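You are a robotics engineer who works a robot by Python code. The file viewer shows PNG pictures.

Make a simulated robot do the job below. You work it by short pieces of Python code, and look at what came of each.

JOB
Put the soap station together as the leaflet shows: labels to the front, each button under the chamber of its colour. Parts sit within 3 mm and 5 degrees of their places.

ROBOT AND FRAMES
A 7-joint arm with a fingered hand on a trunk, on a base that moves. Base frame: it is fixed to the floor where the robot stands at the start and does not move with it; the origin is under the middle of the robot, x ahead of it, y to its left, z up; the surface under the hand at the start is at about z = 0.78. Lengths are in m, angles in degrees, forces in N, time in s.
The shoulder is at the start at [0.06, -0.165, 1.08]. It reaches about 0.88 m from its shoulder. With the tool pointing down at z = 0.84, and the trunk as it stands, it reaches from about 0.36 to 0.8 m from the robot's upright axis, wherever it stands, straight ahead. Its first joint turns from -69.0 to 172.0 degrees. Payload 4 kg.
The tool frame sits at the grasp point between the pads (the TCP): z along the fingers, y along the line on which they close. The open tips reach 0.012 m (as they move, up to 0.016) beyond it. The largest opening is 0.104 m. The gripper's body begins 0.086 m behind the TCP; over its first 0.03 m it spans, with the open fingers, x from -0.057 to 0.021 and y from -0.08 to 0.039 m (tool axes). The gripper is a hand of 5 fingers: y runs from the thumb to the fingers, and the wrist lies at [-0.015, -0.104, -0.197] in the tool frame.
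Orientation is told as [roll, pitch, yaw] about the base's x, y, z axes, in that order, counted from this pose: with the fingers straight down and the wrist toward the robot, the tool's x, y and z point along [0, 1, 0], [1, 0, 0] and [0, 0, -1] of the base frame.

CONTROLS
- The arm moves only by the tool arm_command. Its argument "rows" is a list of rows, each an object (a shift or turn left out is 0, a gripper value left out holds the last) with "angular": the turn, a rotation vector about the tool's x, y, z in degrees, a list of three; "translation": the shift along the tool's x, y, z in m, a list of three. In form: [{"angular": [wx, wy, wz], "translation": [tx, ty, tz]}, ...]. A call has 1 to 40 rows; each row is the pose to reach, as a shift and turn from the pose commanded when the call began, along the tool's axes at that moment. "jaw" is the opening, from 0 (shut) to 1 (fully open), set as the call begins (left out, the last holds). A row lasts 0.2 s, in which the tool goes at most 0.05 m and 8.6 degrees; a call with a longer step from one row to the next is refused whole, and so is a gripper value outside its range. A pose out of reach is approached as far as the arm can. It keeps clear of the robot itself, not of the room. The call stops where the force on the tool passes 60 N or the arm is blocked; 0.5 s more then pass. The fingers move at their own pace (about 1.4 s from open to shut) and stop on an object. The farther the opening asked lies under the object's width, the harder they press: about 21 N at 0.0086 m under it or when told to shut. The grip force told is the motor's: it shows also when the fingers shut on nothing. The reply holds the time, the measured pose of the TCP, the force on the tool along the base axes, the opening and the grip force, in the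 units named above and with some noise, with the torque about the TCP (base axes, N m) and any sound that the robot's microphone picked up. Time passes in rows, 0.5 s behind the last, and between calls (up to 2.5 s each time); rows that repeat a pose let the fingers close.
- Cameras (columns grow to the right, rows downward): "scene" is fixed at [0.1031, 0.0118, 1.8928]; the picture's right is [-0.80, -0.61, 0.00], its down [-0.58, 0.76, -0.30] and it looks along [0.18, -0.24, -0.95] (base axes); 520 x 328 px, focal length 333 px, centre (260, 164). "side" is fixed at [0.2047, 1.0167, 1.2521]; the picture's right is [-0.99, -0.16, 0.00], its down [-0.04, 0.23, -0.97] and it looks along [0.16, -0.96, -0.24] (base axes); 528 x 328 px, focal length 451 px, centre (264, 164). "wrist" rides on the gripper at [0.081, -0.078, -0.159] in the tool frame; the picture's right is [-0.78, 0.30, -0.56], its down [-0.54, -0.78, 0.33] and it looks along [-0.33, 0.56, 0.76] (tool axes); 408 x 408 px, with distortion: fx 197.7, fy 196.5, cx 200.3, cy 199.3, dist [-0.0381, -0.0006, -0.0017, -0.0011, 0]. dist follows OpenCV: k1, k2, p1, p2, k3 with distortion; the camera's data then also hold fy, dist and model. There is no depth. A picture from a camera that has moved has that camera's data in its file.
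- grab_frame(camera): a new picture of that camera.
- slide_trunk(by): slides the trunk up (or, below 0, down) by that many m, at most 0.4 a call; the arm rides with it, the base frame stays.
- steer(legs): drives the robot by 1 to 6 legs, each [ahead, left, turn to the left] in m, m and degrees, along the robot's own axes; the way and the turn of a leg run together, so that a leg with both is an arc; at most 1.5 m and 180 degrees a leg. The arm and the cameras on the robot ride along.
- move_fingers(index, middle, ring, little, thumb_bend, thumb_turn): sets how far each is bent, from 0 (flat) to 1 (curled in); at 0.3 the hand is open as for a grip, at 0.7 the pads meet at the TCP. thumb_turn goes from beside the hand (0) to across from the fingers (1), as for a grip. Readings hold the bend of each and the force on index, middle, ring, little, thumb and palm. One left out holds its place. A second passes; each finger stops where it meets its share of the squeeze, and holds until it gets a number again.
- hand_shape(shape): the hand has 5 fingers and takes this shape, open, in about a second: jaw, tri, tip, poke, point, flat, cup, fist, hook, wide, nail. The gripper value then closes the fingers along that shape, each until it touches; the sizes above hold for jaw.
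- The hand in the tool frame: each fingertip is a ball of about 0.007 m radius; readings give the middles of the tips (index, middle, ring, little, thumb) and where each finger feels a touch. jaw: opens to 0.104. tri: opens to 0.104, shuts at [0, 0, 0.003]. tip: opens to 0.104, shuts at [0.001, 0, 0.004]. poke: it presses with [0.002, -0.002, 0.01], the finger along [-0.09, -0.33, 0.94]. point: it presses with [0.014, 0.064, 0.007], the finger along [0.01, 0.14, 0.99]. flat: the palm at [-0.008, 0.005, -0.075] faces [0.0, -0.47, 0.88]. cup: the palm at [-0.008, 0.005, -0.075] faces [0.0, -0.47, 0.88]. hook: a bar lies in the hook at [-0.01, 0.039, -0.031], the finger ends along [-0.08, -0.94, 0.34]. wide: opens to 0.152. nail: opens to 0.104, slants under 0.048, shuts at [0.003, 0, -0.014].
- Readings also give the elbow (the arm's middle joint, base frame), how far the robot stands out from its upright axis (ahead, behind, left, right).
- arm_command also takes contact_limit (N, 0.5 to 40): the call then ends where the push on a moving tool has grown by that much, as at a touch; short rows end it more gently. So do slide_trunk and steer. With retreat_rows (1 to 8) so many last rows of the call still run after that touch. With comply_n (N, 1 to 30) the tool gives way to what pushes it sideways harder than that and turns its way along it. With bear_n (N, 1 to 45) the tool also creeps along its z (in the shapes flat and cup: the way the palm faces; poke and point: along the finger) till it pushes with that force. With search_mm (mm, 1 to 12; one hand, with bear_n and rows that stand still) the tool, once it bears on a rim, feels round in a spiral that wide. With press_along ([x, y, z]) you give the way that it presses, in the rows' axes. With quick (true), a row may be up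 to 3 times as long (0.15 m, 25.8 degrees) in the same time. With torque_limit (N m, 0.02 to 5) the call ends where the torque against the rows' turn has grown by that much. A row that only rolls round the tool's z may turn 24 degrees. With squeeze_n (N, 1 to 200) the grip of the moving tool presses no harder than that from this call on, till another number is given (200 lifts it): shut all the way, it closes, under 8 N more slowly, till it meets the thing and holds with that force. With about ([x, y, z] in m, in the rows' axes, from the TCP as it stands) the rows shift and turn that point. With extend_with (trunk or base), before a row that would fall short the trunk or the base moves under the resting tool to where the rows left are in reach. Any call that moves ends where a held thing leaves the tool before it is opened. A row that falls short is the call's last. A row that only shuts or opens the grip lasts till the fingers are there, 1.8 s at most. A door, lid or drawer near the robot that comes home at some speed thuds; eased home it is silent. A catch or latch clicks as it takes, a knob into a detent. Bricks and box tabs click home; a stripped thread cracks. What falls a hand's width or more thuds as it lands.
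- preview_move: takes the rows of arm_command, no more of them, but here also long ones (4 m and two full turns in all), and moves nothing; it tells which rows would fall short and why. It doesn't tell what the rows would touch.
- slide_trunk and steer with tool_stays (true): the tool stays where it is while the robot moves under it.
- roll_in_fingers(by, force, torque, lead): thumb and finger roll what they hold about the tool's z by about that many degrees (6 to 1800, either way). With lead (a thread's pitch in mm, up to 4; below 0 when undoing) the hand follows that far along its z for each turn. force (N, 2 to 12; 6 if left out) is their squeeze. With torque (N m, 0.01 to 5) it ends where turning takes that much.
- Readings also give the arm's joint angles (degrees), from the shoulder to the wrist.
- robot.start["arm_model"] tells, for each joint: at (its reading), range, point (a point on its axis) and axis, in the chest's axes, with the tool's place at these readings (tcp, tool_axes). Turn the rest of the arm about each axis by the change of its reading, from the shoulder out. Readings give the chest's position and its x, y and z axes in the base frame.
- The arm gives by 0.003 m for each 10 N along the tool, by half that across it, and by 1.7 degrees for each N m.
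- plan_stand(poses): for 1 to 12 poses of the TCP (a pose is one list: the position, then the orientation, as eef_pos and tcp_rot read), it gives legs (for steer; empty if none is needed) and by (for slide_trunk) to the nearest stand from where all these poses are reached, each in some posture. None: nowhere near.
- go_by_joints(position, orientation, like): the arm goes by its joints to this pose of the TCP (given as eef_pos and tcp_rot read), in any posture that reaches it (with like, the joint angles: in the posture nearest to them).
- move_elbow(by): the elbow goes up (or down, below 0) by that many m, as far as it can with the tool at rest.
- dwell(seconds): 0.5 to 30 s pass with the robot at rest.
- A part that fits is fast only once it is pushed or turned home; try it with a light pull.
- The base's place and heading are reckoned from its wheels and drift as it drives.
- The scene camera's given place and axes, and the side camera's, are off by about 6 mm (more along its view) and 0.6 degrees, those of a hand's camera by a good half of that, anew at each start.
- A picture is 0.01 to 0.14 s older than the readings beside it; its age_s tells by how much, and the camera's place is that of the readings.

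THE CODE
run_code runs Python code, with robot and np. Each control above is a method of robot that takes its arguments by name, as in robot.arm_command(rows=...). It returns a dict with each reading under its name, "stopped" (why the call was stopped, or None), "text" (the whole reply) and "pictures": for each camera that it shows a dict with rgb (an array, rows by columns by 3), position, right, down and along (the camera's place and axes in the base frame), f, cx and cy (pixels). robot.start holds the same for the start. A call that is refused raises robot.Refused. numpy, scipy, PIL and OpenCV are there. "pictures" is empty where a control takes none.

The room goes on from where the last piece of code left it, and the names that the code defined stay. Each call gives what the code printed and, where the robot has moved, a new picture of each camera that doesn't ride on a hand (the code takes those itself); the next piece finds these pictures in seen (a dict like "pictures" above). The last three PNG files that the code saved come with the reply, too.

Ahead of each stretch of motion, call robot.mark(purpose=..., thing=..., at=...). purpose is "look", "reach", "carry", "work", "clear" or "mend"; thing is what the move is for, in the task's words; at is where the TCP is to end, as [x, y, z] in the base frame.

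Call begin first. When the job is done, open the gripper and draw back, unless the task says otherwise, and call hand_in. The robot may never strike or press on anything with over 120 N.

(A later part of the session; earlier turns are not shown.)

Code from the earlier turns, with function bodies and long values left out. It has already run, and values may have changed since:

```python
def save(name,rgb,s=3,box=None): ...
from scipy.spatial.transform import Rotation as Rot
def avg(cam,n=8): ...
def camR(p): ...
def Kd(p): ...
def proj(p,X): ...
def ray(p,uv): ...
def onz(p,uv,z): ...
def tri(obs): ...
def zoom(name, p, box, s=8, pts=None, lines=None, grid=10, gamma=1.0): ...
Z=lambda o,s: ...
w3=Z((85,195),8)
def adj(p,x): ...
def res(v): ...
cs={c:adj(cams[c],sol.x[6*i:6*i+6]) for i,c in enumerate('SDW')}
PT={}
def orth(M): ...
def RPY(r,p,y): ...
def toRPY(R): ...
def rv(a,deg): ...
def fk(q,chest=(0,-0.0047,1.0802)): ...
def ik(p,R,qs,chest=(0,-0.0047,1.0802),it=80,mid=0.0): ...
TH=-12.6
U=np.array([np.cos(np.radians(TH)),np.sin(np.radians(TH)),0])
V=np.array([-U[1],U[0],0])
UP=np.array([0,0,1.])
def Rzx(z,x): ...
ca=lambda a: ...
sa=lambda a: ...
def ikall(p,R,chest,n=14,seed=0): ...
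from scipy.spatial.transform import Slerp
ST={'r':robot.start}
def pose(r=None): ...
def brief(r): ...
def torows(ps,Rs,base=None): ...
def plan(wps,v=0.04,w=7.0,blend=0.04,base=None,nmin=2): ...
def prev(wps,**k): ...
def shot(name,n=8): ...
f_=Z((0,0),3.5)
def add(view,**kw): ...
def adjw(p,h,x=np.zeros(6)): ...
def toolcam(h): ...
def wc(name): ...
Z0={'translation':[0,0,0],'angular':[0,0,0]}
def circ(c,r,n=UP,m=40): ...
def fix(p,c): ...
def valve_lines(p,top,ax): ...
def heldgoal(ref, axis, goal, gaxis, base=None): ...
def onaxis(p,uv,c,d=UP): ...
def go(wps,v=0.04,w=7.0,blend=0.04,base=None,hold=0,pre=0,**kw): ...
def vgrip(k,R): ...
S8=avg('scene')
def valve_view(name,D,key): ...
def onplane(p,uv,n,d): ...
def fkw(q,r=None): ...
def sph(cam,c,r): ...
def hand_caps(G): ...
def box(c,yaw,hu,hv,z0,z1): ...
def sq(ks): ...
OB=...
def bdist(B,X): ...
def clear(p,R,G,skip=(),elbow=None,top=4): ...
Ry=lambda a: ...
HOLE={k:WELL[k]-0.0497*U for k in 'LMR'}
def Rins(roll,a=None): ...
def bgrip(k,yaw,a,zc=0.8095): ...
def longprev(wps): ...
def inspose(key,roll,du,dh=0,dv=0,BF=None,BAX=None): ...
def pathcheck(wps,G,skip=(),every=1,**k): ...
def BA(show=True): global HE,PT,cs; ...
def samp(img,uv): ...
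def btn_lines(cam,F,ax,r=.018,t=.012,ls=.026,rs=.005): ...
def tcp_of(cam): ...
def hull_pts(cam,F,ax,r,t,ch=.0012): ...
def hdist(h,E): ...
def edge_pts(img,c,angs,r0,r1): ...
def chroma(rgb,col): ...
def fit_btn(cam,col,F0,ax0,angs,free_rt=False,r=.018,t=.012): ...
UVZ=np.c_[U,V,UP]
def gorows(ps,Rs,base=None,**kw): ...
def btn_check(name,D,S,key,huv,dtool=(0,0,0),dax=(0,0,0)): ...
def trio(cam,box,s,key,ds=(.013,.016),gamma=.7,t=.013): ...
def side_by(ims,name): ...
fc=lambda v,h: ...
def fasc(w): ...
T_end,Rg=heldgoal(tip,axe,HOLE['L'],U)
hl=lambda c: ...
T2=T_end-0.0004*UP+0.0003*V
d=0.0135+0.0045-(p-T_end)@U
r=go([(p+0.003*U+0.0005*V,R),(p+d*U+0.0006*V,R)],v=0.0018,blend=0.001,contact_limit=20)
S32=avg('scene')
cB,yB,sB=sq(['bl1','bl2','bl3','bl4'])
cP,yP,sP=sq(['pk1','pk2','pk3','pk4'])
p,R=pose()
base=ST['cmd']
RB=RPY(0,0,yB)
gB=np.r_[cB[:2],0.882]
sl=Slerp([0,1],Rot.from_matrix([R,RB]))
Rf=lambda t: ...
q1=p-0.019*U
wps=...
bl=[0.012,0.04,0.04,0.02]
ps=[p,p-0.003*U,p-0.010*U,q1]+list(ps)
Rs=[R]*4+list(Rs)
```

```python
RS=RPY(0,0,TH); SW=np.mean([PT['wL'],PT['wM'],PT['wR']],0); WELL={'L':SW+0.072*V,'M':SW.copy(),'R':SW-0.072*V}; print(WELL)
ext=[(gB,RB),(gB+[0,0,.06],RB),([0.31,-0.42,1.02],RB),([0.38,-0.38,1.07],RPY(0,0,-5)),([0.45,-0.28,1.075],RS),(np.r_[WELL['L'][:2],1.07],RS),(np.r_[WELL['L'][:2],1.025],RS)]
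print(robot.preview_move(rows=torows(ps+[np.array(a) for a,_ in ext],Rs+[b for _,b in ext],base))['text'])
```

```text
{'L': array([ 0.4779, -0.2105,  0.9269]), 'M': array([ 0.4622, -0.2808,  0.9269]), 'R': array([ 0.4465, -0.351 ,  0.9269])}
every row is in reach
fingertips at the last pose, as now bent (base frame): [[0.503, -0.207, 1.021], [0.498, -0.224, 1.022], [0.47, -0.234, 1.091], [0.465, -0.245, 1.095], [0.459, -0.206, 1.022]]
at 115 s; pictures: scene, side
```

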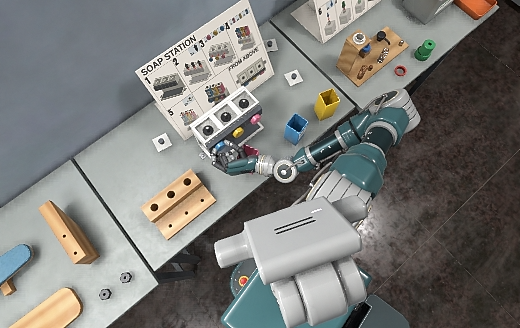

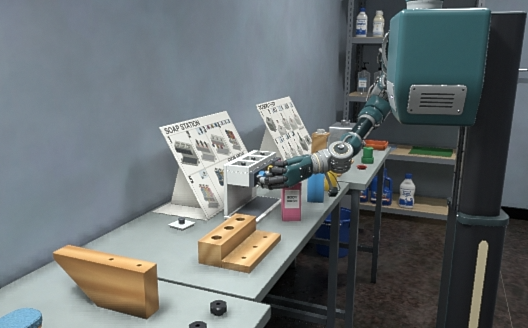

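```python
robot.mark(purpose='reach',thing='blue chamber',at=gB.tolist())
r=gorows(ps,Rs,base=base,jaw=0.6)
shot('33'); S33=avg('scene'); D33=avg('side'); w=wc('33')
def sq_pts(c,yaw,s,z): 
    Rz=rv(UP,yaw); return np.array([np.r_[c[:2],z]+Rz@[a*s/2,b*s/2,0] for a,b in [(1,1),(-1,1),(-1,-1),(1,-1),(1,1)]])
def dense(P,n=8): return np.vstack([np.linspace(P[i],P[i+1],n) for i in range(len(P)-1)])
zoom('a.png',S33,(190,85,290,180),11,lines=sum([btn_lines(cs['S'],HOLE[k]-.016*U,U,.018,.013,.013)[:1] for k in 'LMR'],[]))
zoom('b.png',w,(0,0,408,408),3.5,grid=20,lines=[proj(w,dense(sq_pts(cB,yB,.0537,cB[2]))),proj(w,dense(sq_pts(cP,yP,.0537,cP[2])))],pts=proj(w,[WELL[k]+[0,0,.0237] for k in 'LMR']))
zoom('c.png',D33,(220,135,345,215),10,gamma=.8,pts=proj(cs['D'],[WELL[k]+[0,0,.0237] for k in 'LMR']))
```

```text
t 120.3 pos [0.2796, -0.4146, 0.9272] rot [-0.3, 0.1, 0.2] F [-0.4, -0.8, 0.4] gap 0.0628 grip 0.0 stop None
   q [3.2, 121.1, -67.6, 130.0, -45.8, -19.8, 145.4] elbow [0.06, -0.4677, 1.4244] ff [0.0, 0.1, 0.0, 0.1, 0.0, 0.0]
   * joints allow a turn about the tool's z of: [130.0, -10.0]
at 120 s; pictures: scene, side, a.png, b.png, c.png
```

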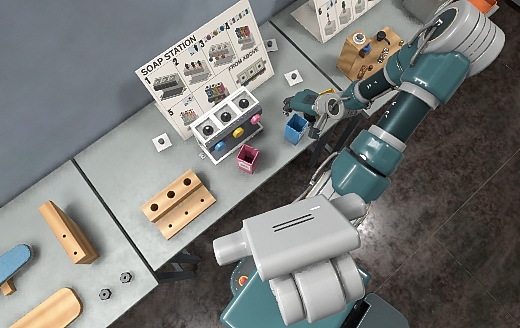

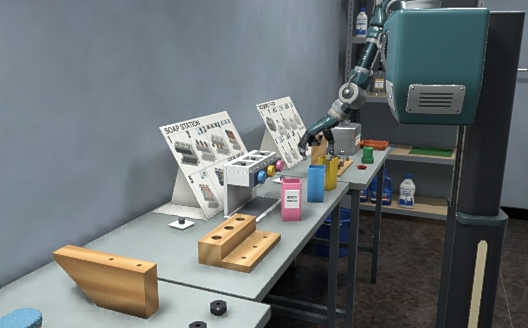

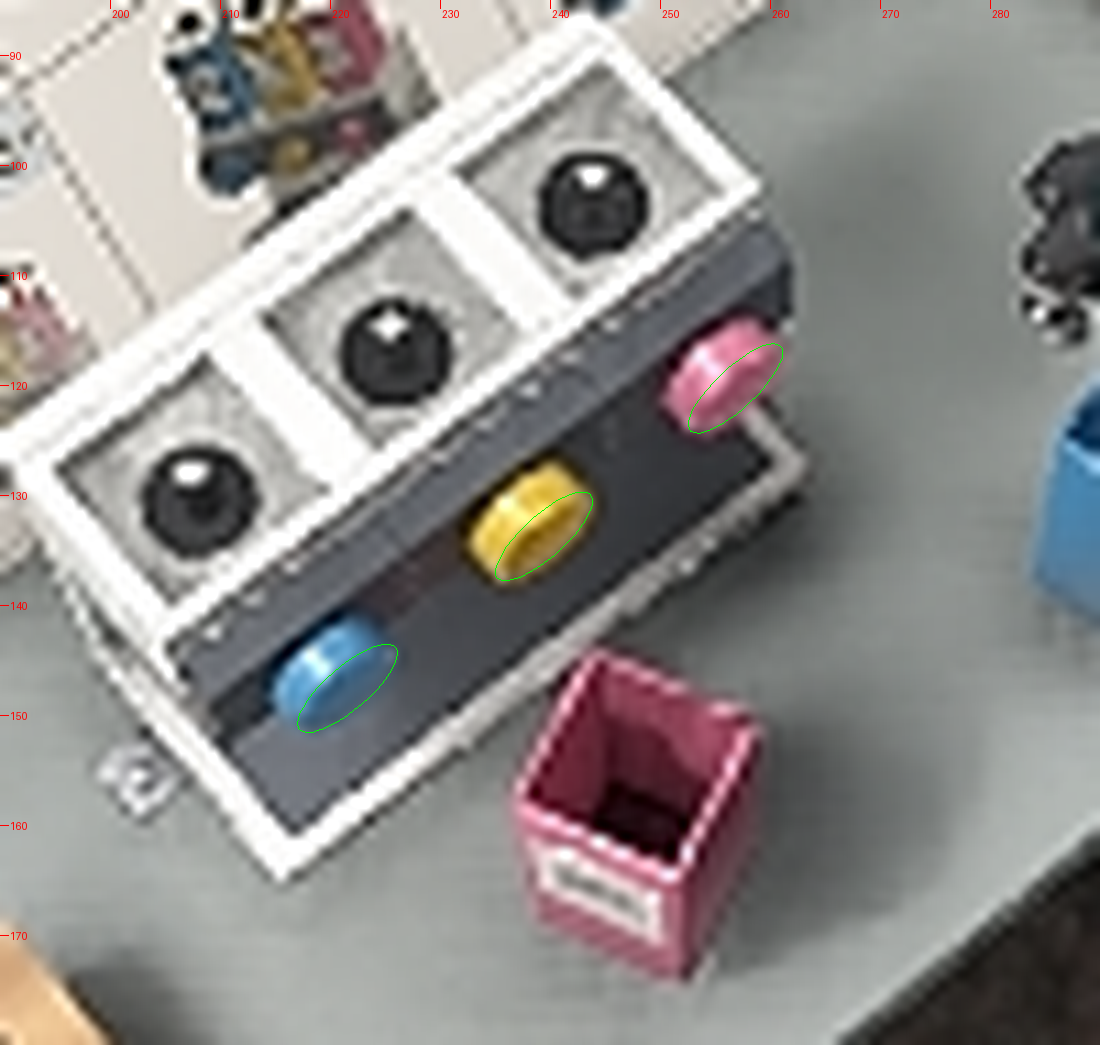

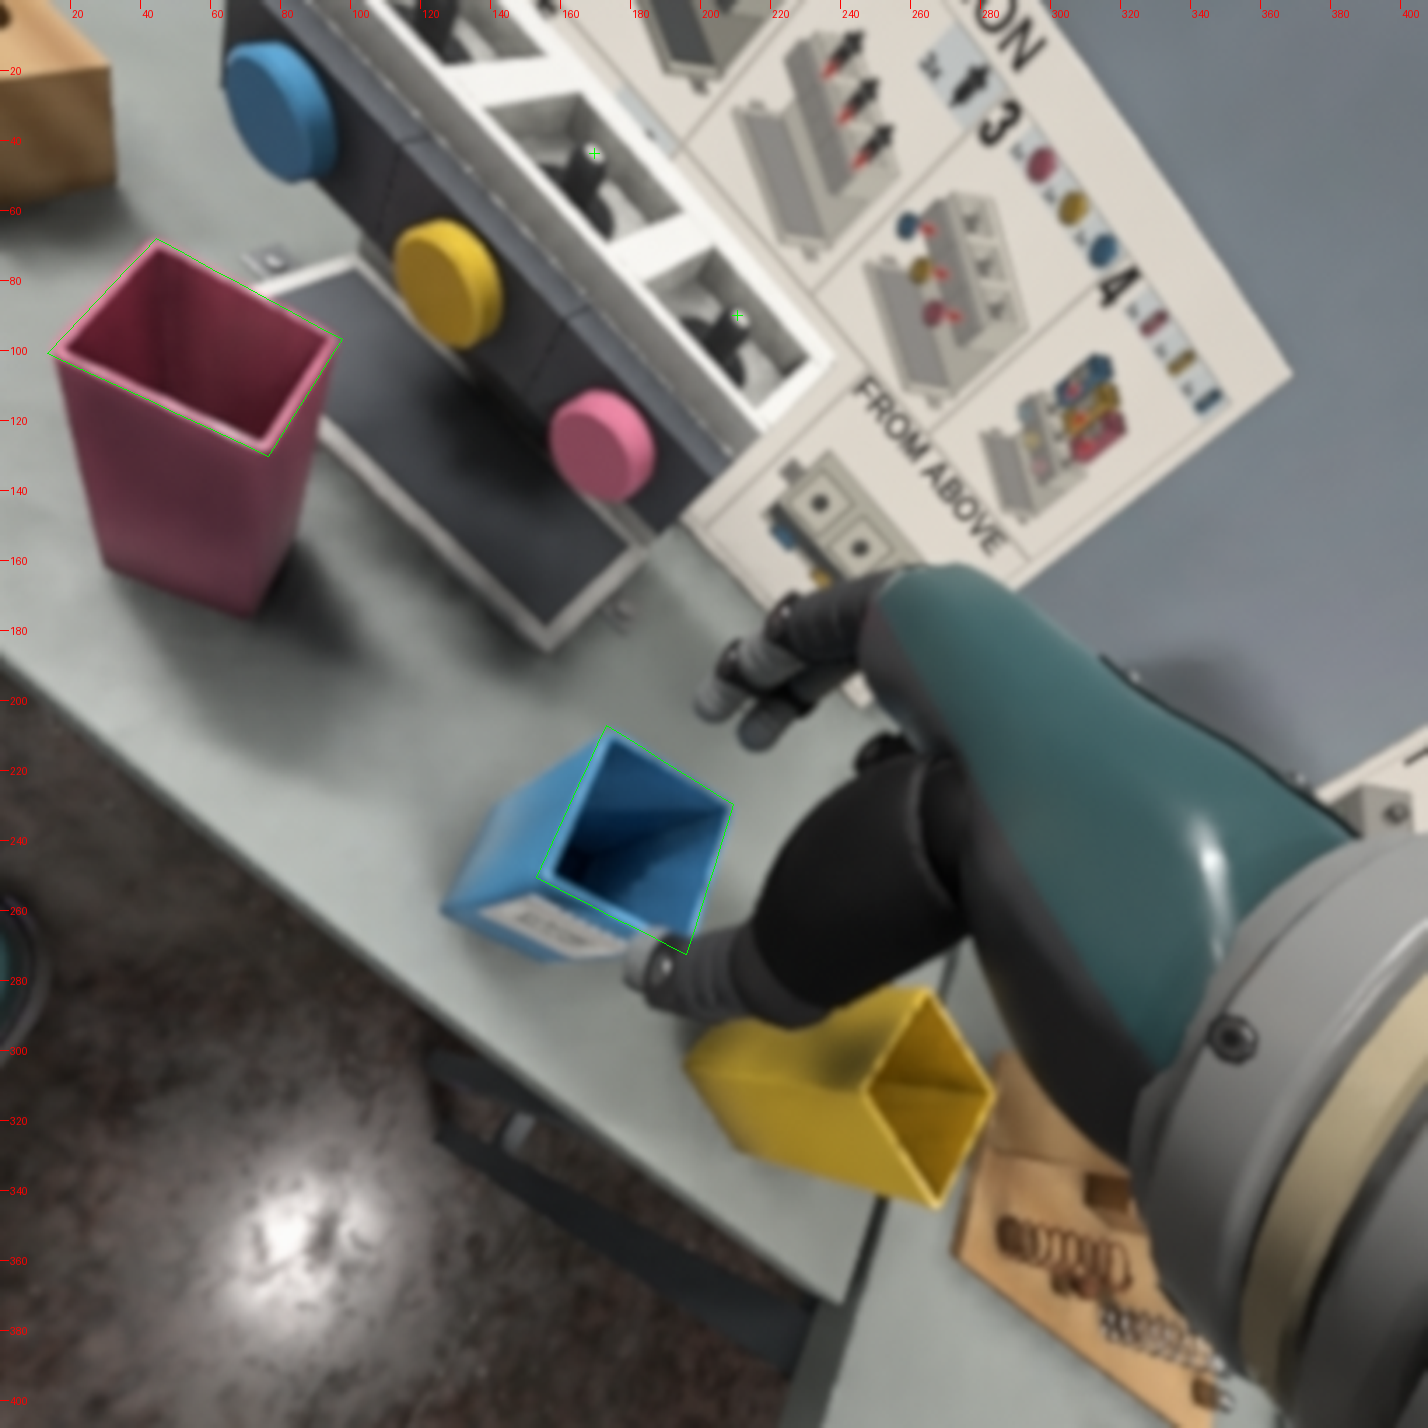

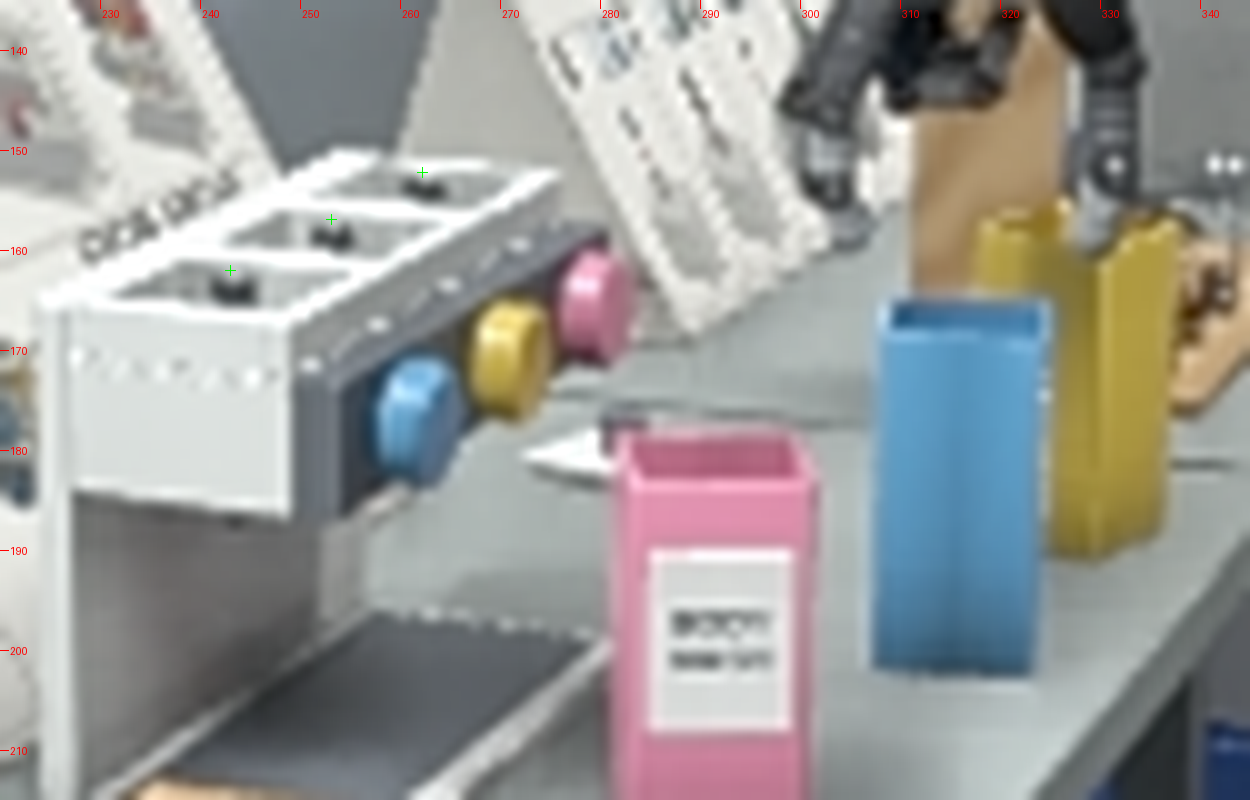

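```python
zoom('a.png',w,(130,15,245,130),11,gamma=.8,lines=[proj(w,circ(WELL[k]+[0,0,.003],.016)) for k in 'MR'],pts=proj(w,[WELL[k]+[0,0,.0237] for k in 'LMR']))
zoom('b.png',w,(115,195,295,355),7)
zoom('c.png',S8,(255,30,355,155),9)
```

```text
at 120 s; pictures: a.png, b.png, c.png
```

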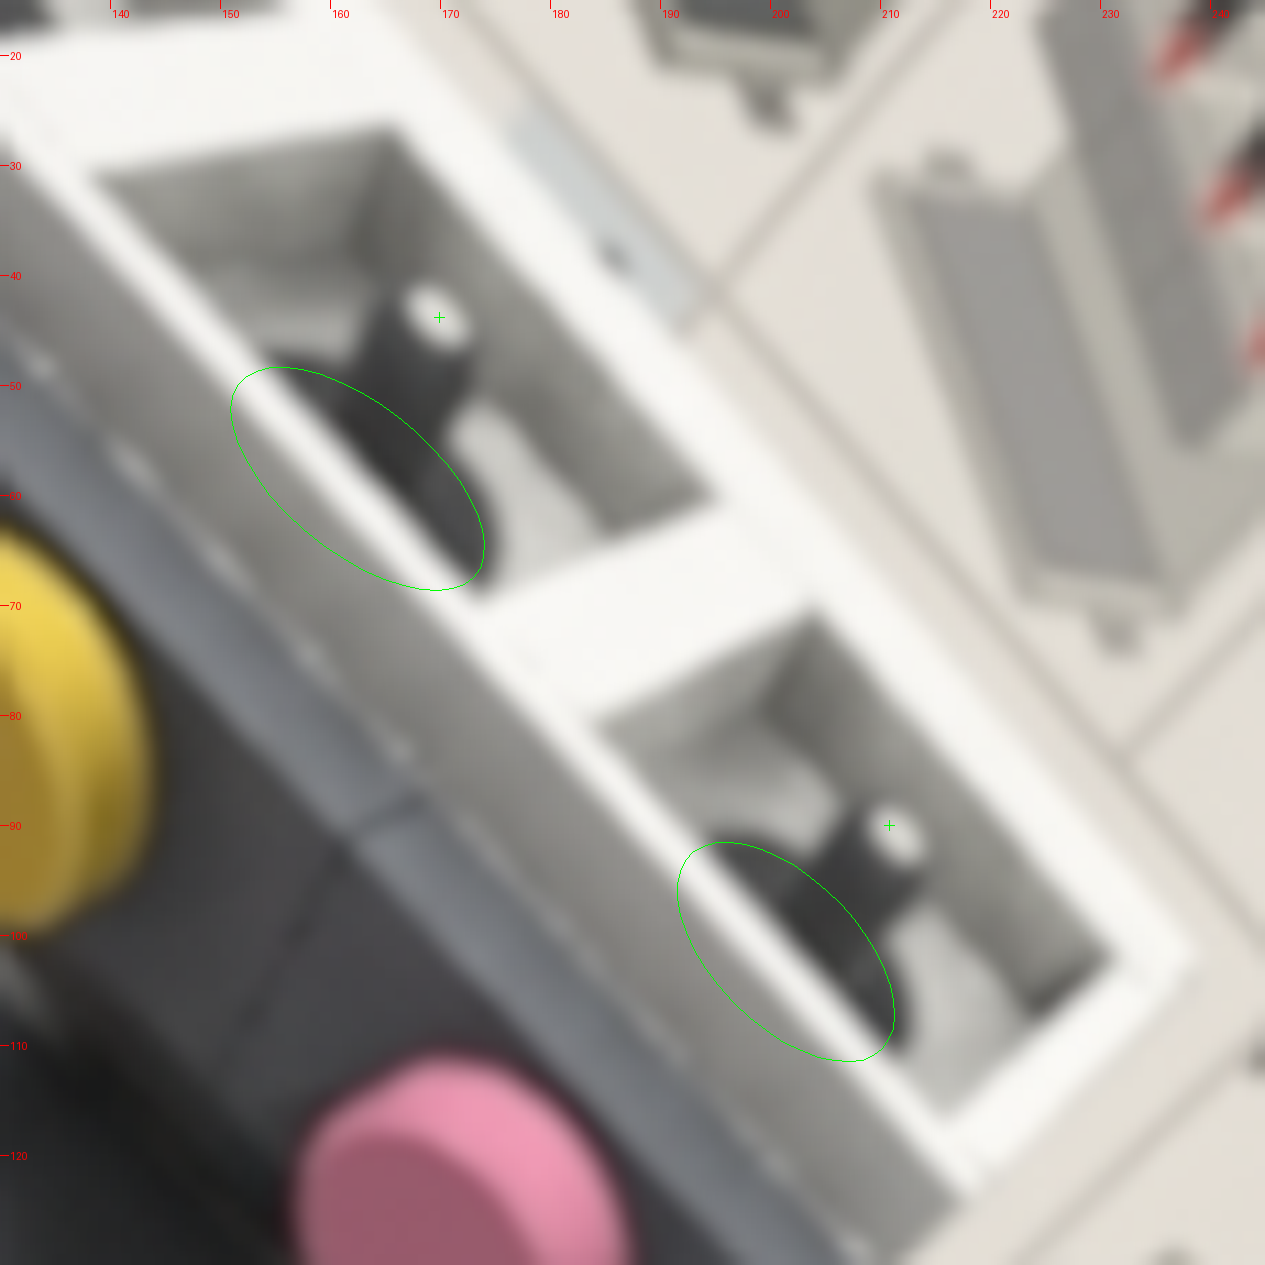

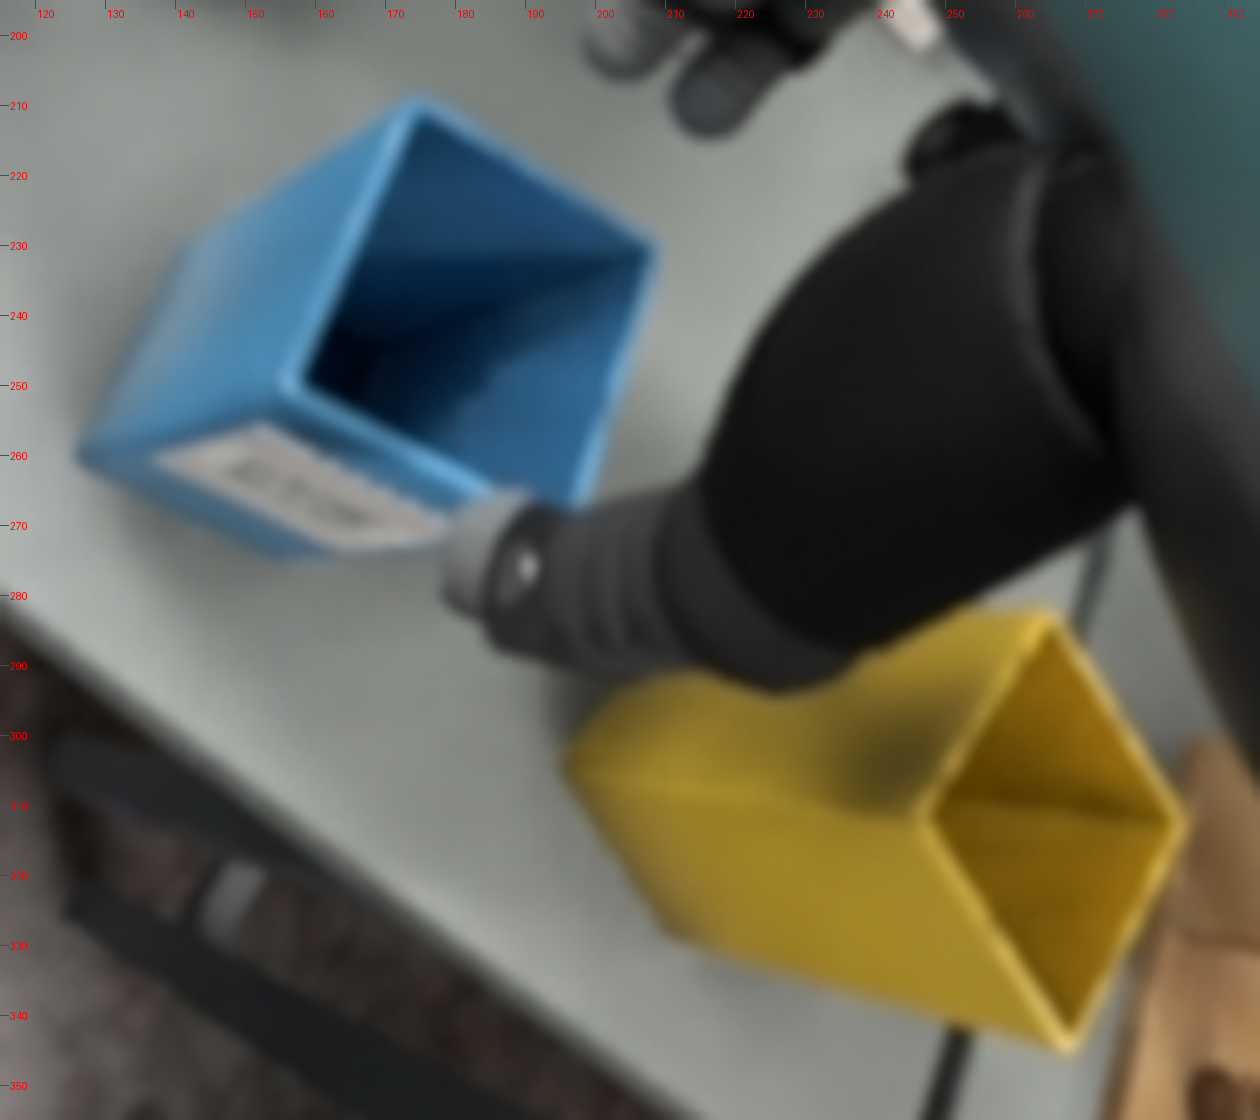

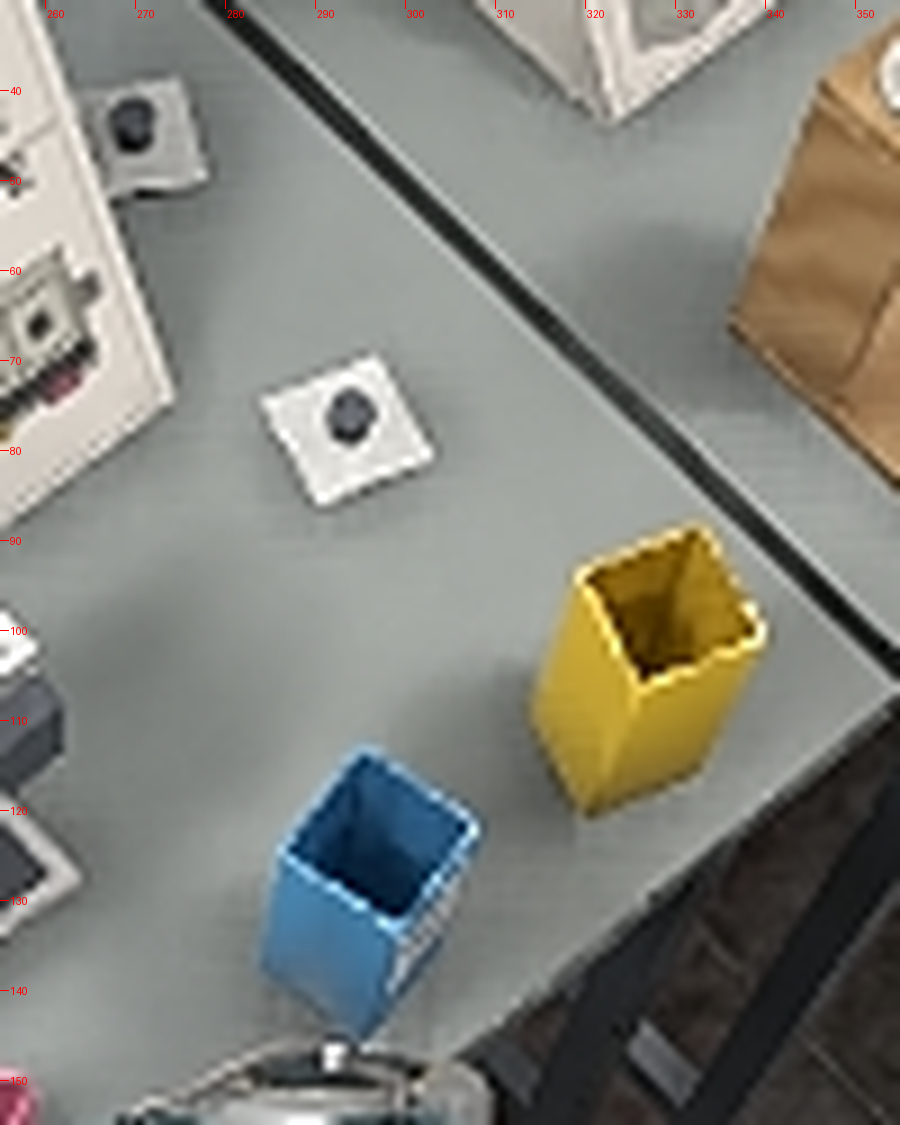

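```python
b33=Z((115,195),7); a33=Z((130,15),11); s8=Z((255,30),9)
add('33',ye1=b33(913,813),ye2=b33(1067,1058),ye3=b33(1192,823),ye4=b33(1046,606),bl1=b33(414,88),bl2=b33(275,387),bl4=b33(664,244),iM1=a33(393,123),iM2=a33(85,177),iM4=a33(724,497),iR1=a33(815,598),iR2=a33(585,720),iR3=a33(946,1120),iR4=a33(1120,958),BR=a33(1203,957),pFR=f_(548,655),mFR=f_(545,626),lfTR=f_(1295,374),pk1=f_(157,238),pk2=f_(50,352),pk3=f_(269,457),pk4=f_(341,339))
add('S',ye3=s8(703,522),ye4=s8(570,570)); add('0',ye3=w3(938,957)); add('6',ye4=f_(870,1326),ye3=f_(938,1388))
BA(['ye1','ye2','ye3','ye4'])
cB,yB,sB=sq(['bl1','bl2','bl3','bl4']); cP,yP,sP=sq(['pk1','pk2','pk3','pk4']); cY,yY,sY=sq(['ye1','ye2','ye3','ye4']); print(cB,yB,sB,cP,yP,sP,cY,yY,sY)
off=cs['33']['position']-wc('33')['position']
RB=RPY(0,0,yB); gB=np.r_[cB[:2]-off[:2],0.882]
r=go([(gB+[0,0,.03],RB),(gB,RB)],v=0.01,blend=0.005,jaw=0.68)
shot('34')
r=brief(robot.arm_command(rows=[Z0],jaw=0.42,squeeze_n=14)); print(r['fingertips'])
shot('35'); w=wc('35')
side_by([zoom(None,wc(k),(120,180,250,300),6,gamma=.8,lines=[proj(wc(k),dense(sq_pts(cB,yB,.0537,z))) for z in (cB[2],.782)]) for k in ('34','35')],'b.png')
```

```text
HE [-0.0005  0.0015 -0.0015 -0.0012  0.0082 -0.0065]
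S [ 0.0014  0.0019 -0.0025  0.0015  0.0013 -0.0012]
D [ 0.0038  0.0034 -0.0023 -0.0014  0.0002  0.0038]
0 [-0.0002  0.0002 -0.0001 -0.0002  0.0012  0.0009]
14 [-0.0002  0.0001  0.0004 -0.0007  0.0006 -0.0001]
17 [ 0.0004 -0.0011  0.0002  0.0002 -0.0004 -0.0004]
18 [ 0.0008 -0.0012  0.0002  0.0003 -0.      0.0002]
2 [-0.0011 -0.      0.0006 -0.0004  0.0002  0.0005]
3 [ 0.0004  0.0007 -0.0002  0.0007 -0.0008 -0.0016]
33 [ 0.0001  0.0003 -0.0003  0.0001  0.0004 -0.0008]
4 [ 0.0004  0.0004 -0.      0.0004 -0.0004  0.0003]
6 [-0.0007 -0.0001 -0.0006  0.0001  0.0001  0.0006]
8 [-0.0002  0.0001  0.      0.0004  0.0001 -0.    ]
tips [ 0.0329 -1.4465 -0.0183 -1.0811  0.9482  0.7525]
pk4 [ 0.3721 -0.2538  0.8952] {'S': [-0.4, -0.2], 'D': [-0.6, 0.1], '0': [0.5, 0.0], '2': [-0.2, -0.1], '6': [-0.2, 1.9], '33': [0.2, 0.0]}
ye1 [ 0.2365 -0.5231  0.8939] {'S': [-0.1, -0.1], '0': [-0.0, -0.5], '33': [-0.0, 0.3]}
ye2 [ 0.2103 -0.5672  0.8951] {'S': [-0.2, 0.7], 'D': [-0.3, 0.1], '0': [0.1, 0.0], '33': [0.1, 0.1]}
ye3 [ 0.2562 -0.5922  0.8974] {'33': [-0.1, -0.1], 'S': [-0.1, -0.2], '0': [-0.6, 0.3], '6': [0.6, -0.1]}
ye4 [ 0.2824 -0.5485  0.8939] {'33': [0.1, -0.1], 'S': [0.8, 0.0], '6': [-0.2, -0.0]}
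[ 0.2776 -0.415   0.8962] 0.37239023276221417 0.05360309903313067 [ 0.3403 -0.2334  0.8955] 11.853656746971168 0.05335694262329748 [ 0.2463 -0.5578  0.8951] -29.86609959064811 0.05174190569428325
t 121.9 pos [0.2784, -0.416, 0.8825] rot [0.1, -0.5, 0.1] F [0.4, 0.0, -0.8] gap 0.0702 grip 0.0 stop None
   q [-0.5, 112.9, -67.5, 125.5, -46.4, -23.5, 142.7] elbow [0.0723, -0.4851, 1.3797] ff [0.0, 0.0, 0.0, 0.1, 0.0, 0.0]
   * joints allow a turn about the tool's z of: [140.0, -10.0]
t 123.2 pos [0.2786, -0.4161, 0.8828] rot [0.0, -0.5, 0.1] F [0.0, -0.7, 0.5] gap 0.0474 grip 12.4 stop None
   q [-0.5, 113.0, -67.5, 125.5, -46.3, -23.5, 142.6] elbow [0.0723, -0.4851, 1.3797] ff [6.0, 6.8, 0.0, 0.0, 13.0, 0.1]
   * mean force: [0.37, 0.17, -0.07]
   * touch: [[0.0074, 0.0268, 0.0041], [-0.0089, 0.0267, 0.0038], -, -, [0.0, -0.0278, 0.0035]]
   * joints allow a turn about the tool's z of: [140.0, -10.0]
[[0.0075, 0.0323, 0.0042], [-0.0092, 0.0319, 0.0043], [-0.0251, -0.0068, -0.0611], [-0.0359, -0.0074, -0.0666], [-0.0004, -0.0321, 0.0036]]
at 123 s; pictures: scene, side, b.png
```

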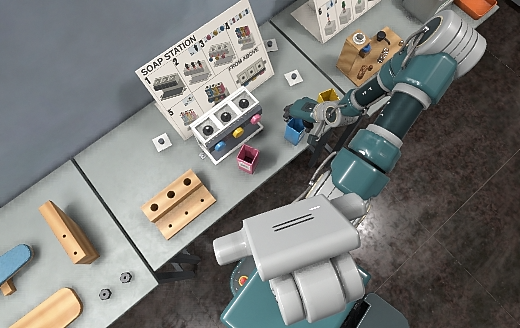

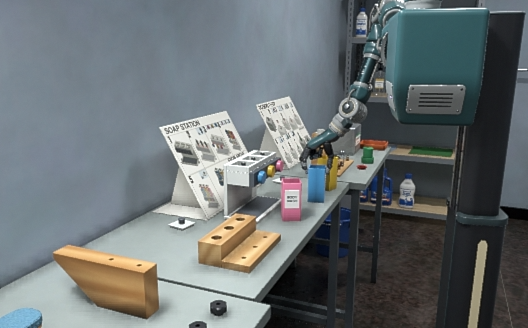

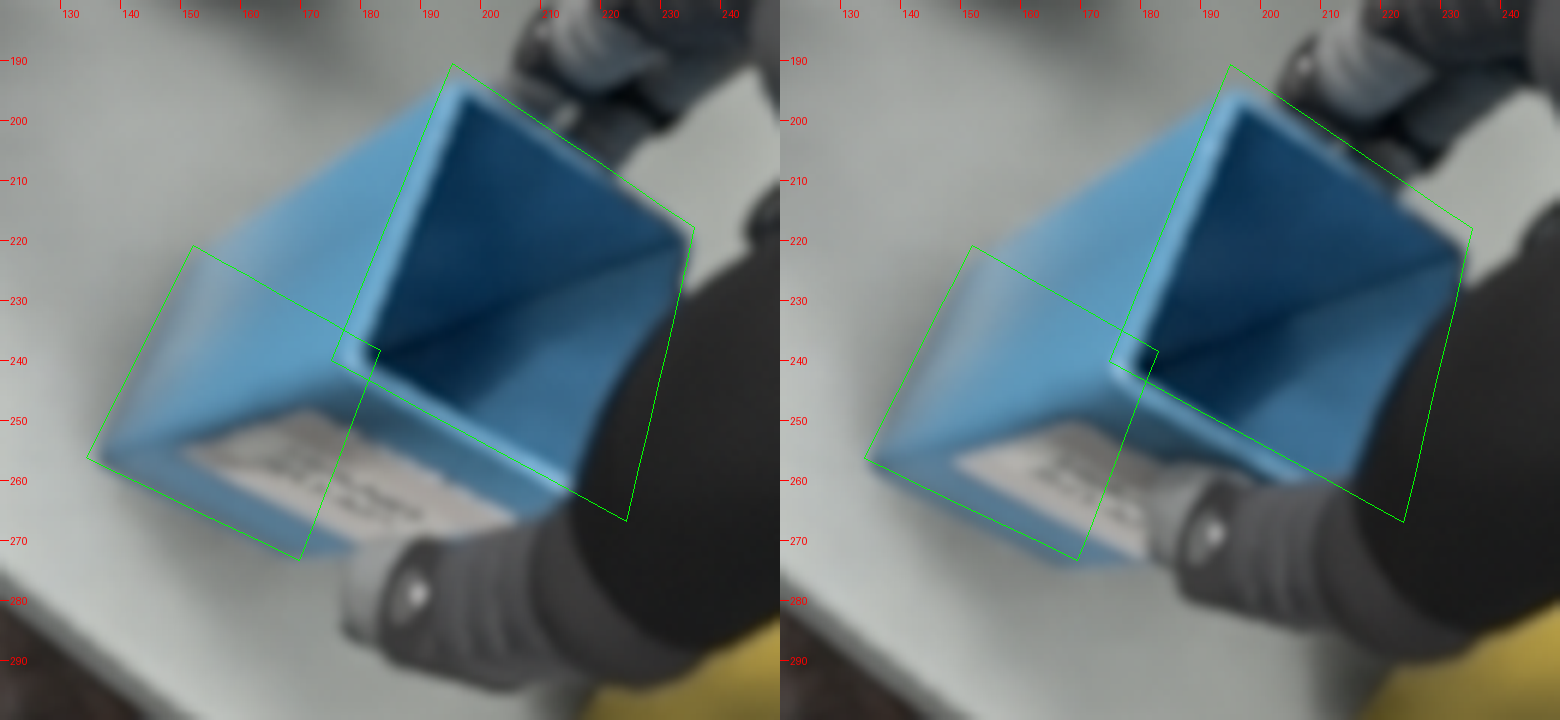

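```python
p,R=pose(); robot.mark(purpose='carry',thing='blue chamber',at=[*WELL['L'][:2].tolist(),1.031])
wps=[(p+[0,0,.06],R),([0.303,-0.42,1.04],R),([0.38,-0.38,1.078],RPY(0,0,-5)),([0.455,-0.27,1.078],RS),(np.r_[WELL['L'][:2],1.064],RS)]
bl=[.03,.04,.05,.04]
r=prev(wps,v=0.03,blend=bl)
assert 'every row' in r['text']
r=go(wps,v=0.03,blend=bl); print(r['fingertips'])
shot('36',12); D36=avg('side',12); S36=avg('scene',12); w=wc('36')
zoom('a.png',w,(110,170,260,310),9,gamma=.8)
zoom('b.png',D36,(215,100,290,190),14,gamma=.8)
zoom('c.png',S36,(180,85,260,165),14,gamma=.8)
```

```text
17 every row is in reach
fingertips at the last pose, as now bent (base frame): [[0.509, -0.209, 1.058], [0.506, -0.225, 1.058], [0.464, -0.233, 1.124], [0.461, -0.243, 1.13], [0.445, -0.203, 1.06]]
t 127.3 pos [0.4772, -0.2087, 1.0642] rot [0.1, 0.2, -12.2] F [0.1, 0.5, -0.2] gap 0.048 grip 10.9 stop None
   q [-31.6, 140.9, 15.8, 130.9, 57.7, -42.6, 106.5] elbow [0.2148, -0.377, 1.4812] ff [4.6, 5.3, 0.1, 0.0, 9.9, 0.1]
   * touch: [[0.0092, 0.027, 0.004], [-0.0085, 0.0266, 0.0043], -, -, [-0.0002, -0.027, 0.0031]]
   * joints allow a turn about the tool's z of: [100.0, -40.0]
[[0.009, 0.0325, 0.0033], [-0.0092, 0.0319, 0.0043], [-0.0248, -0.0047, -0.0649], [-0.0367, -0.0046, -0.0714], [-0.0004, -0.0321, 0.0036]]
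at 127 s; pictures: scene, side, a.png, b.png, c.png
```

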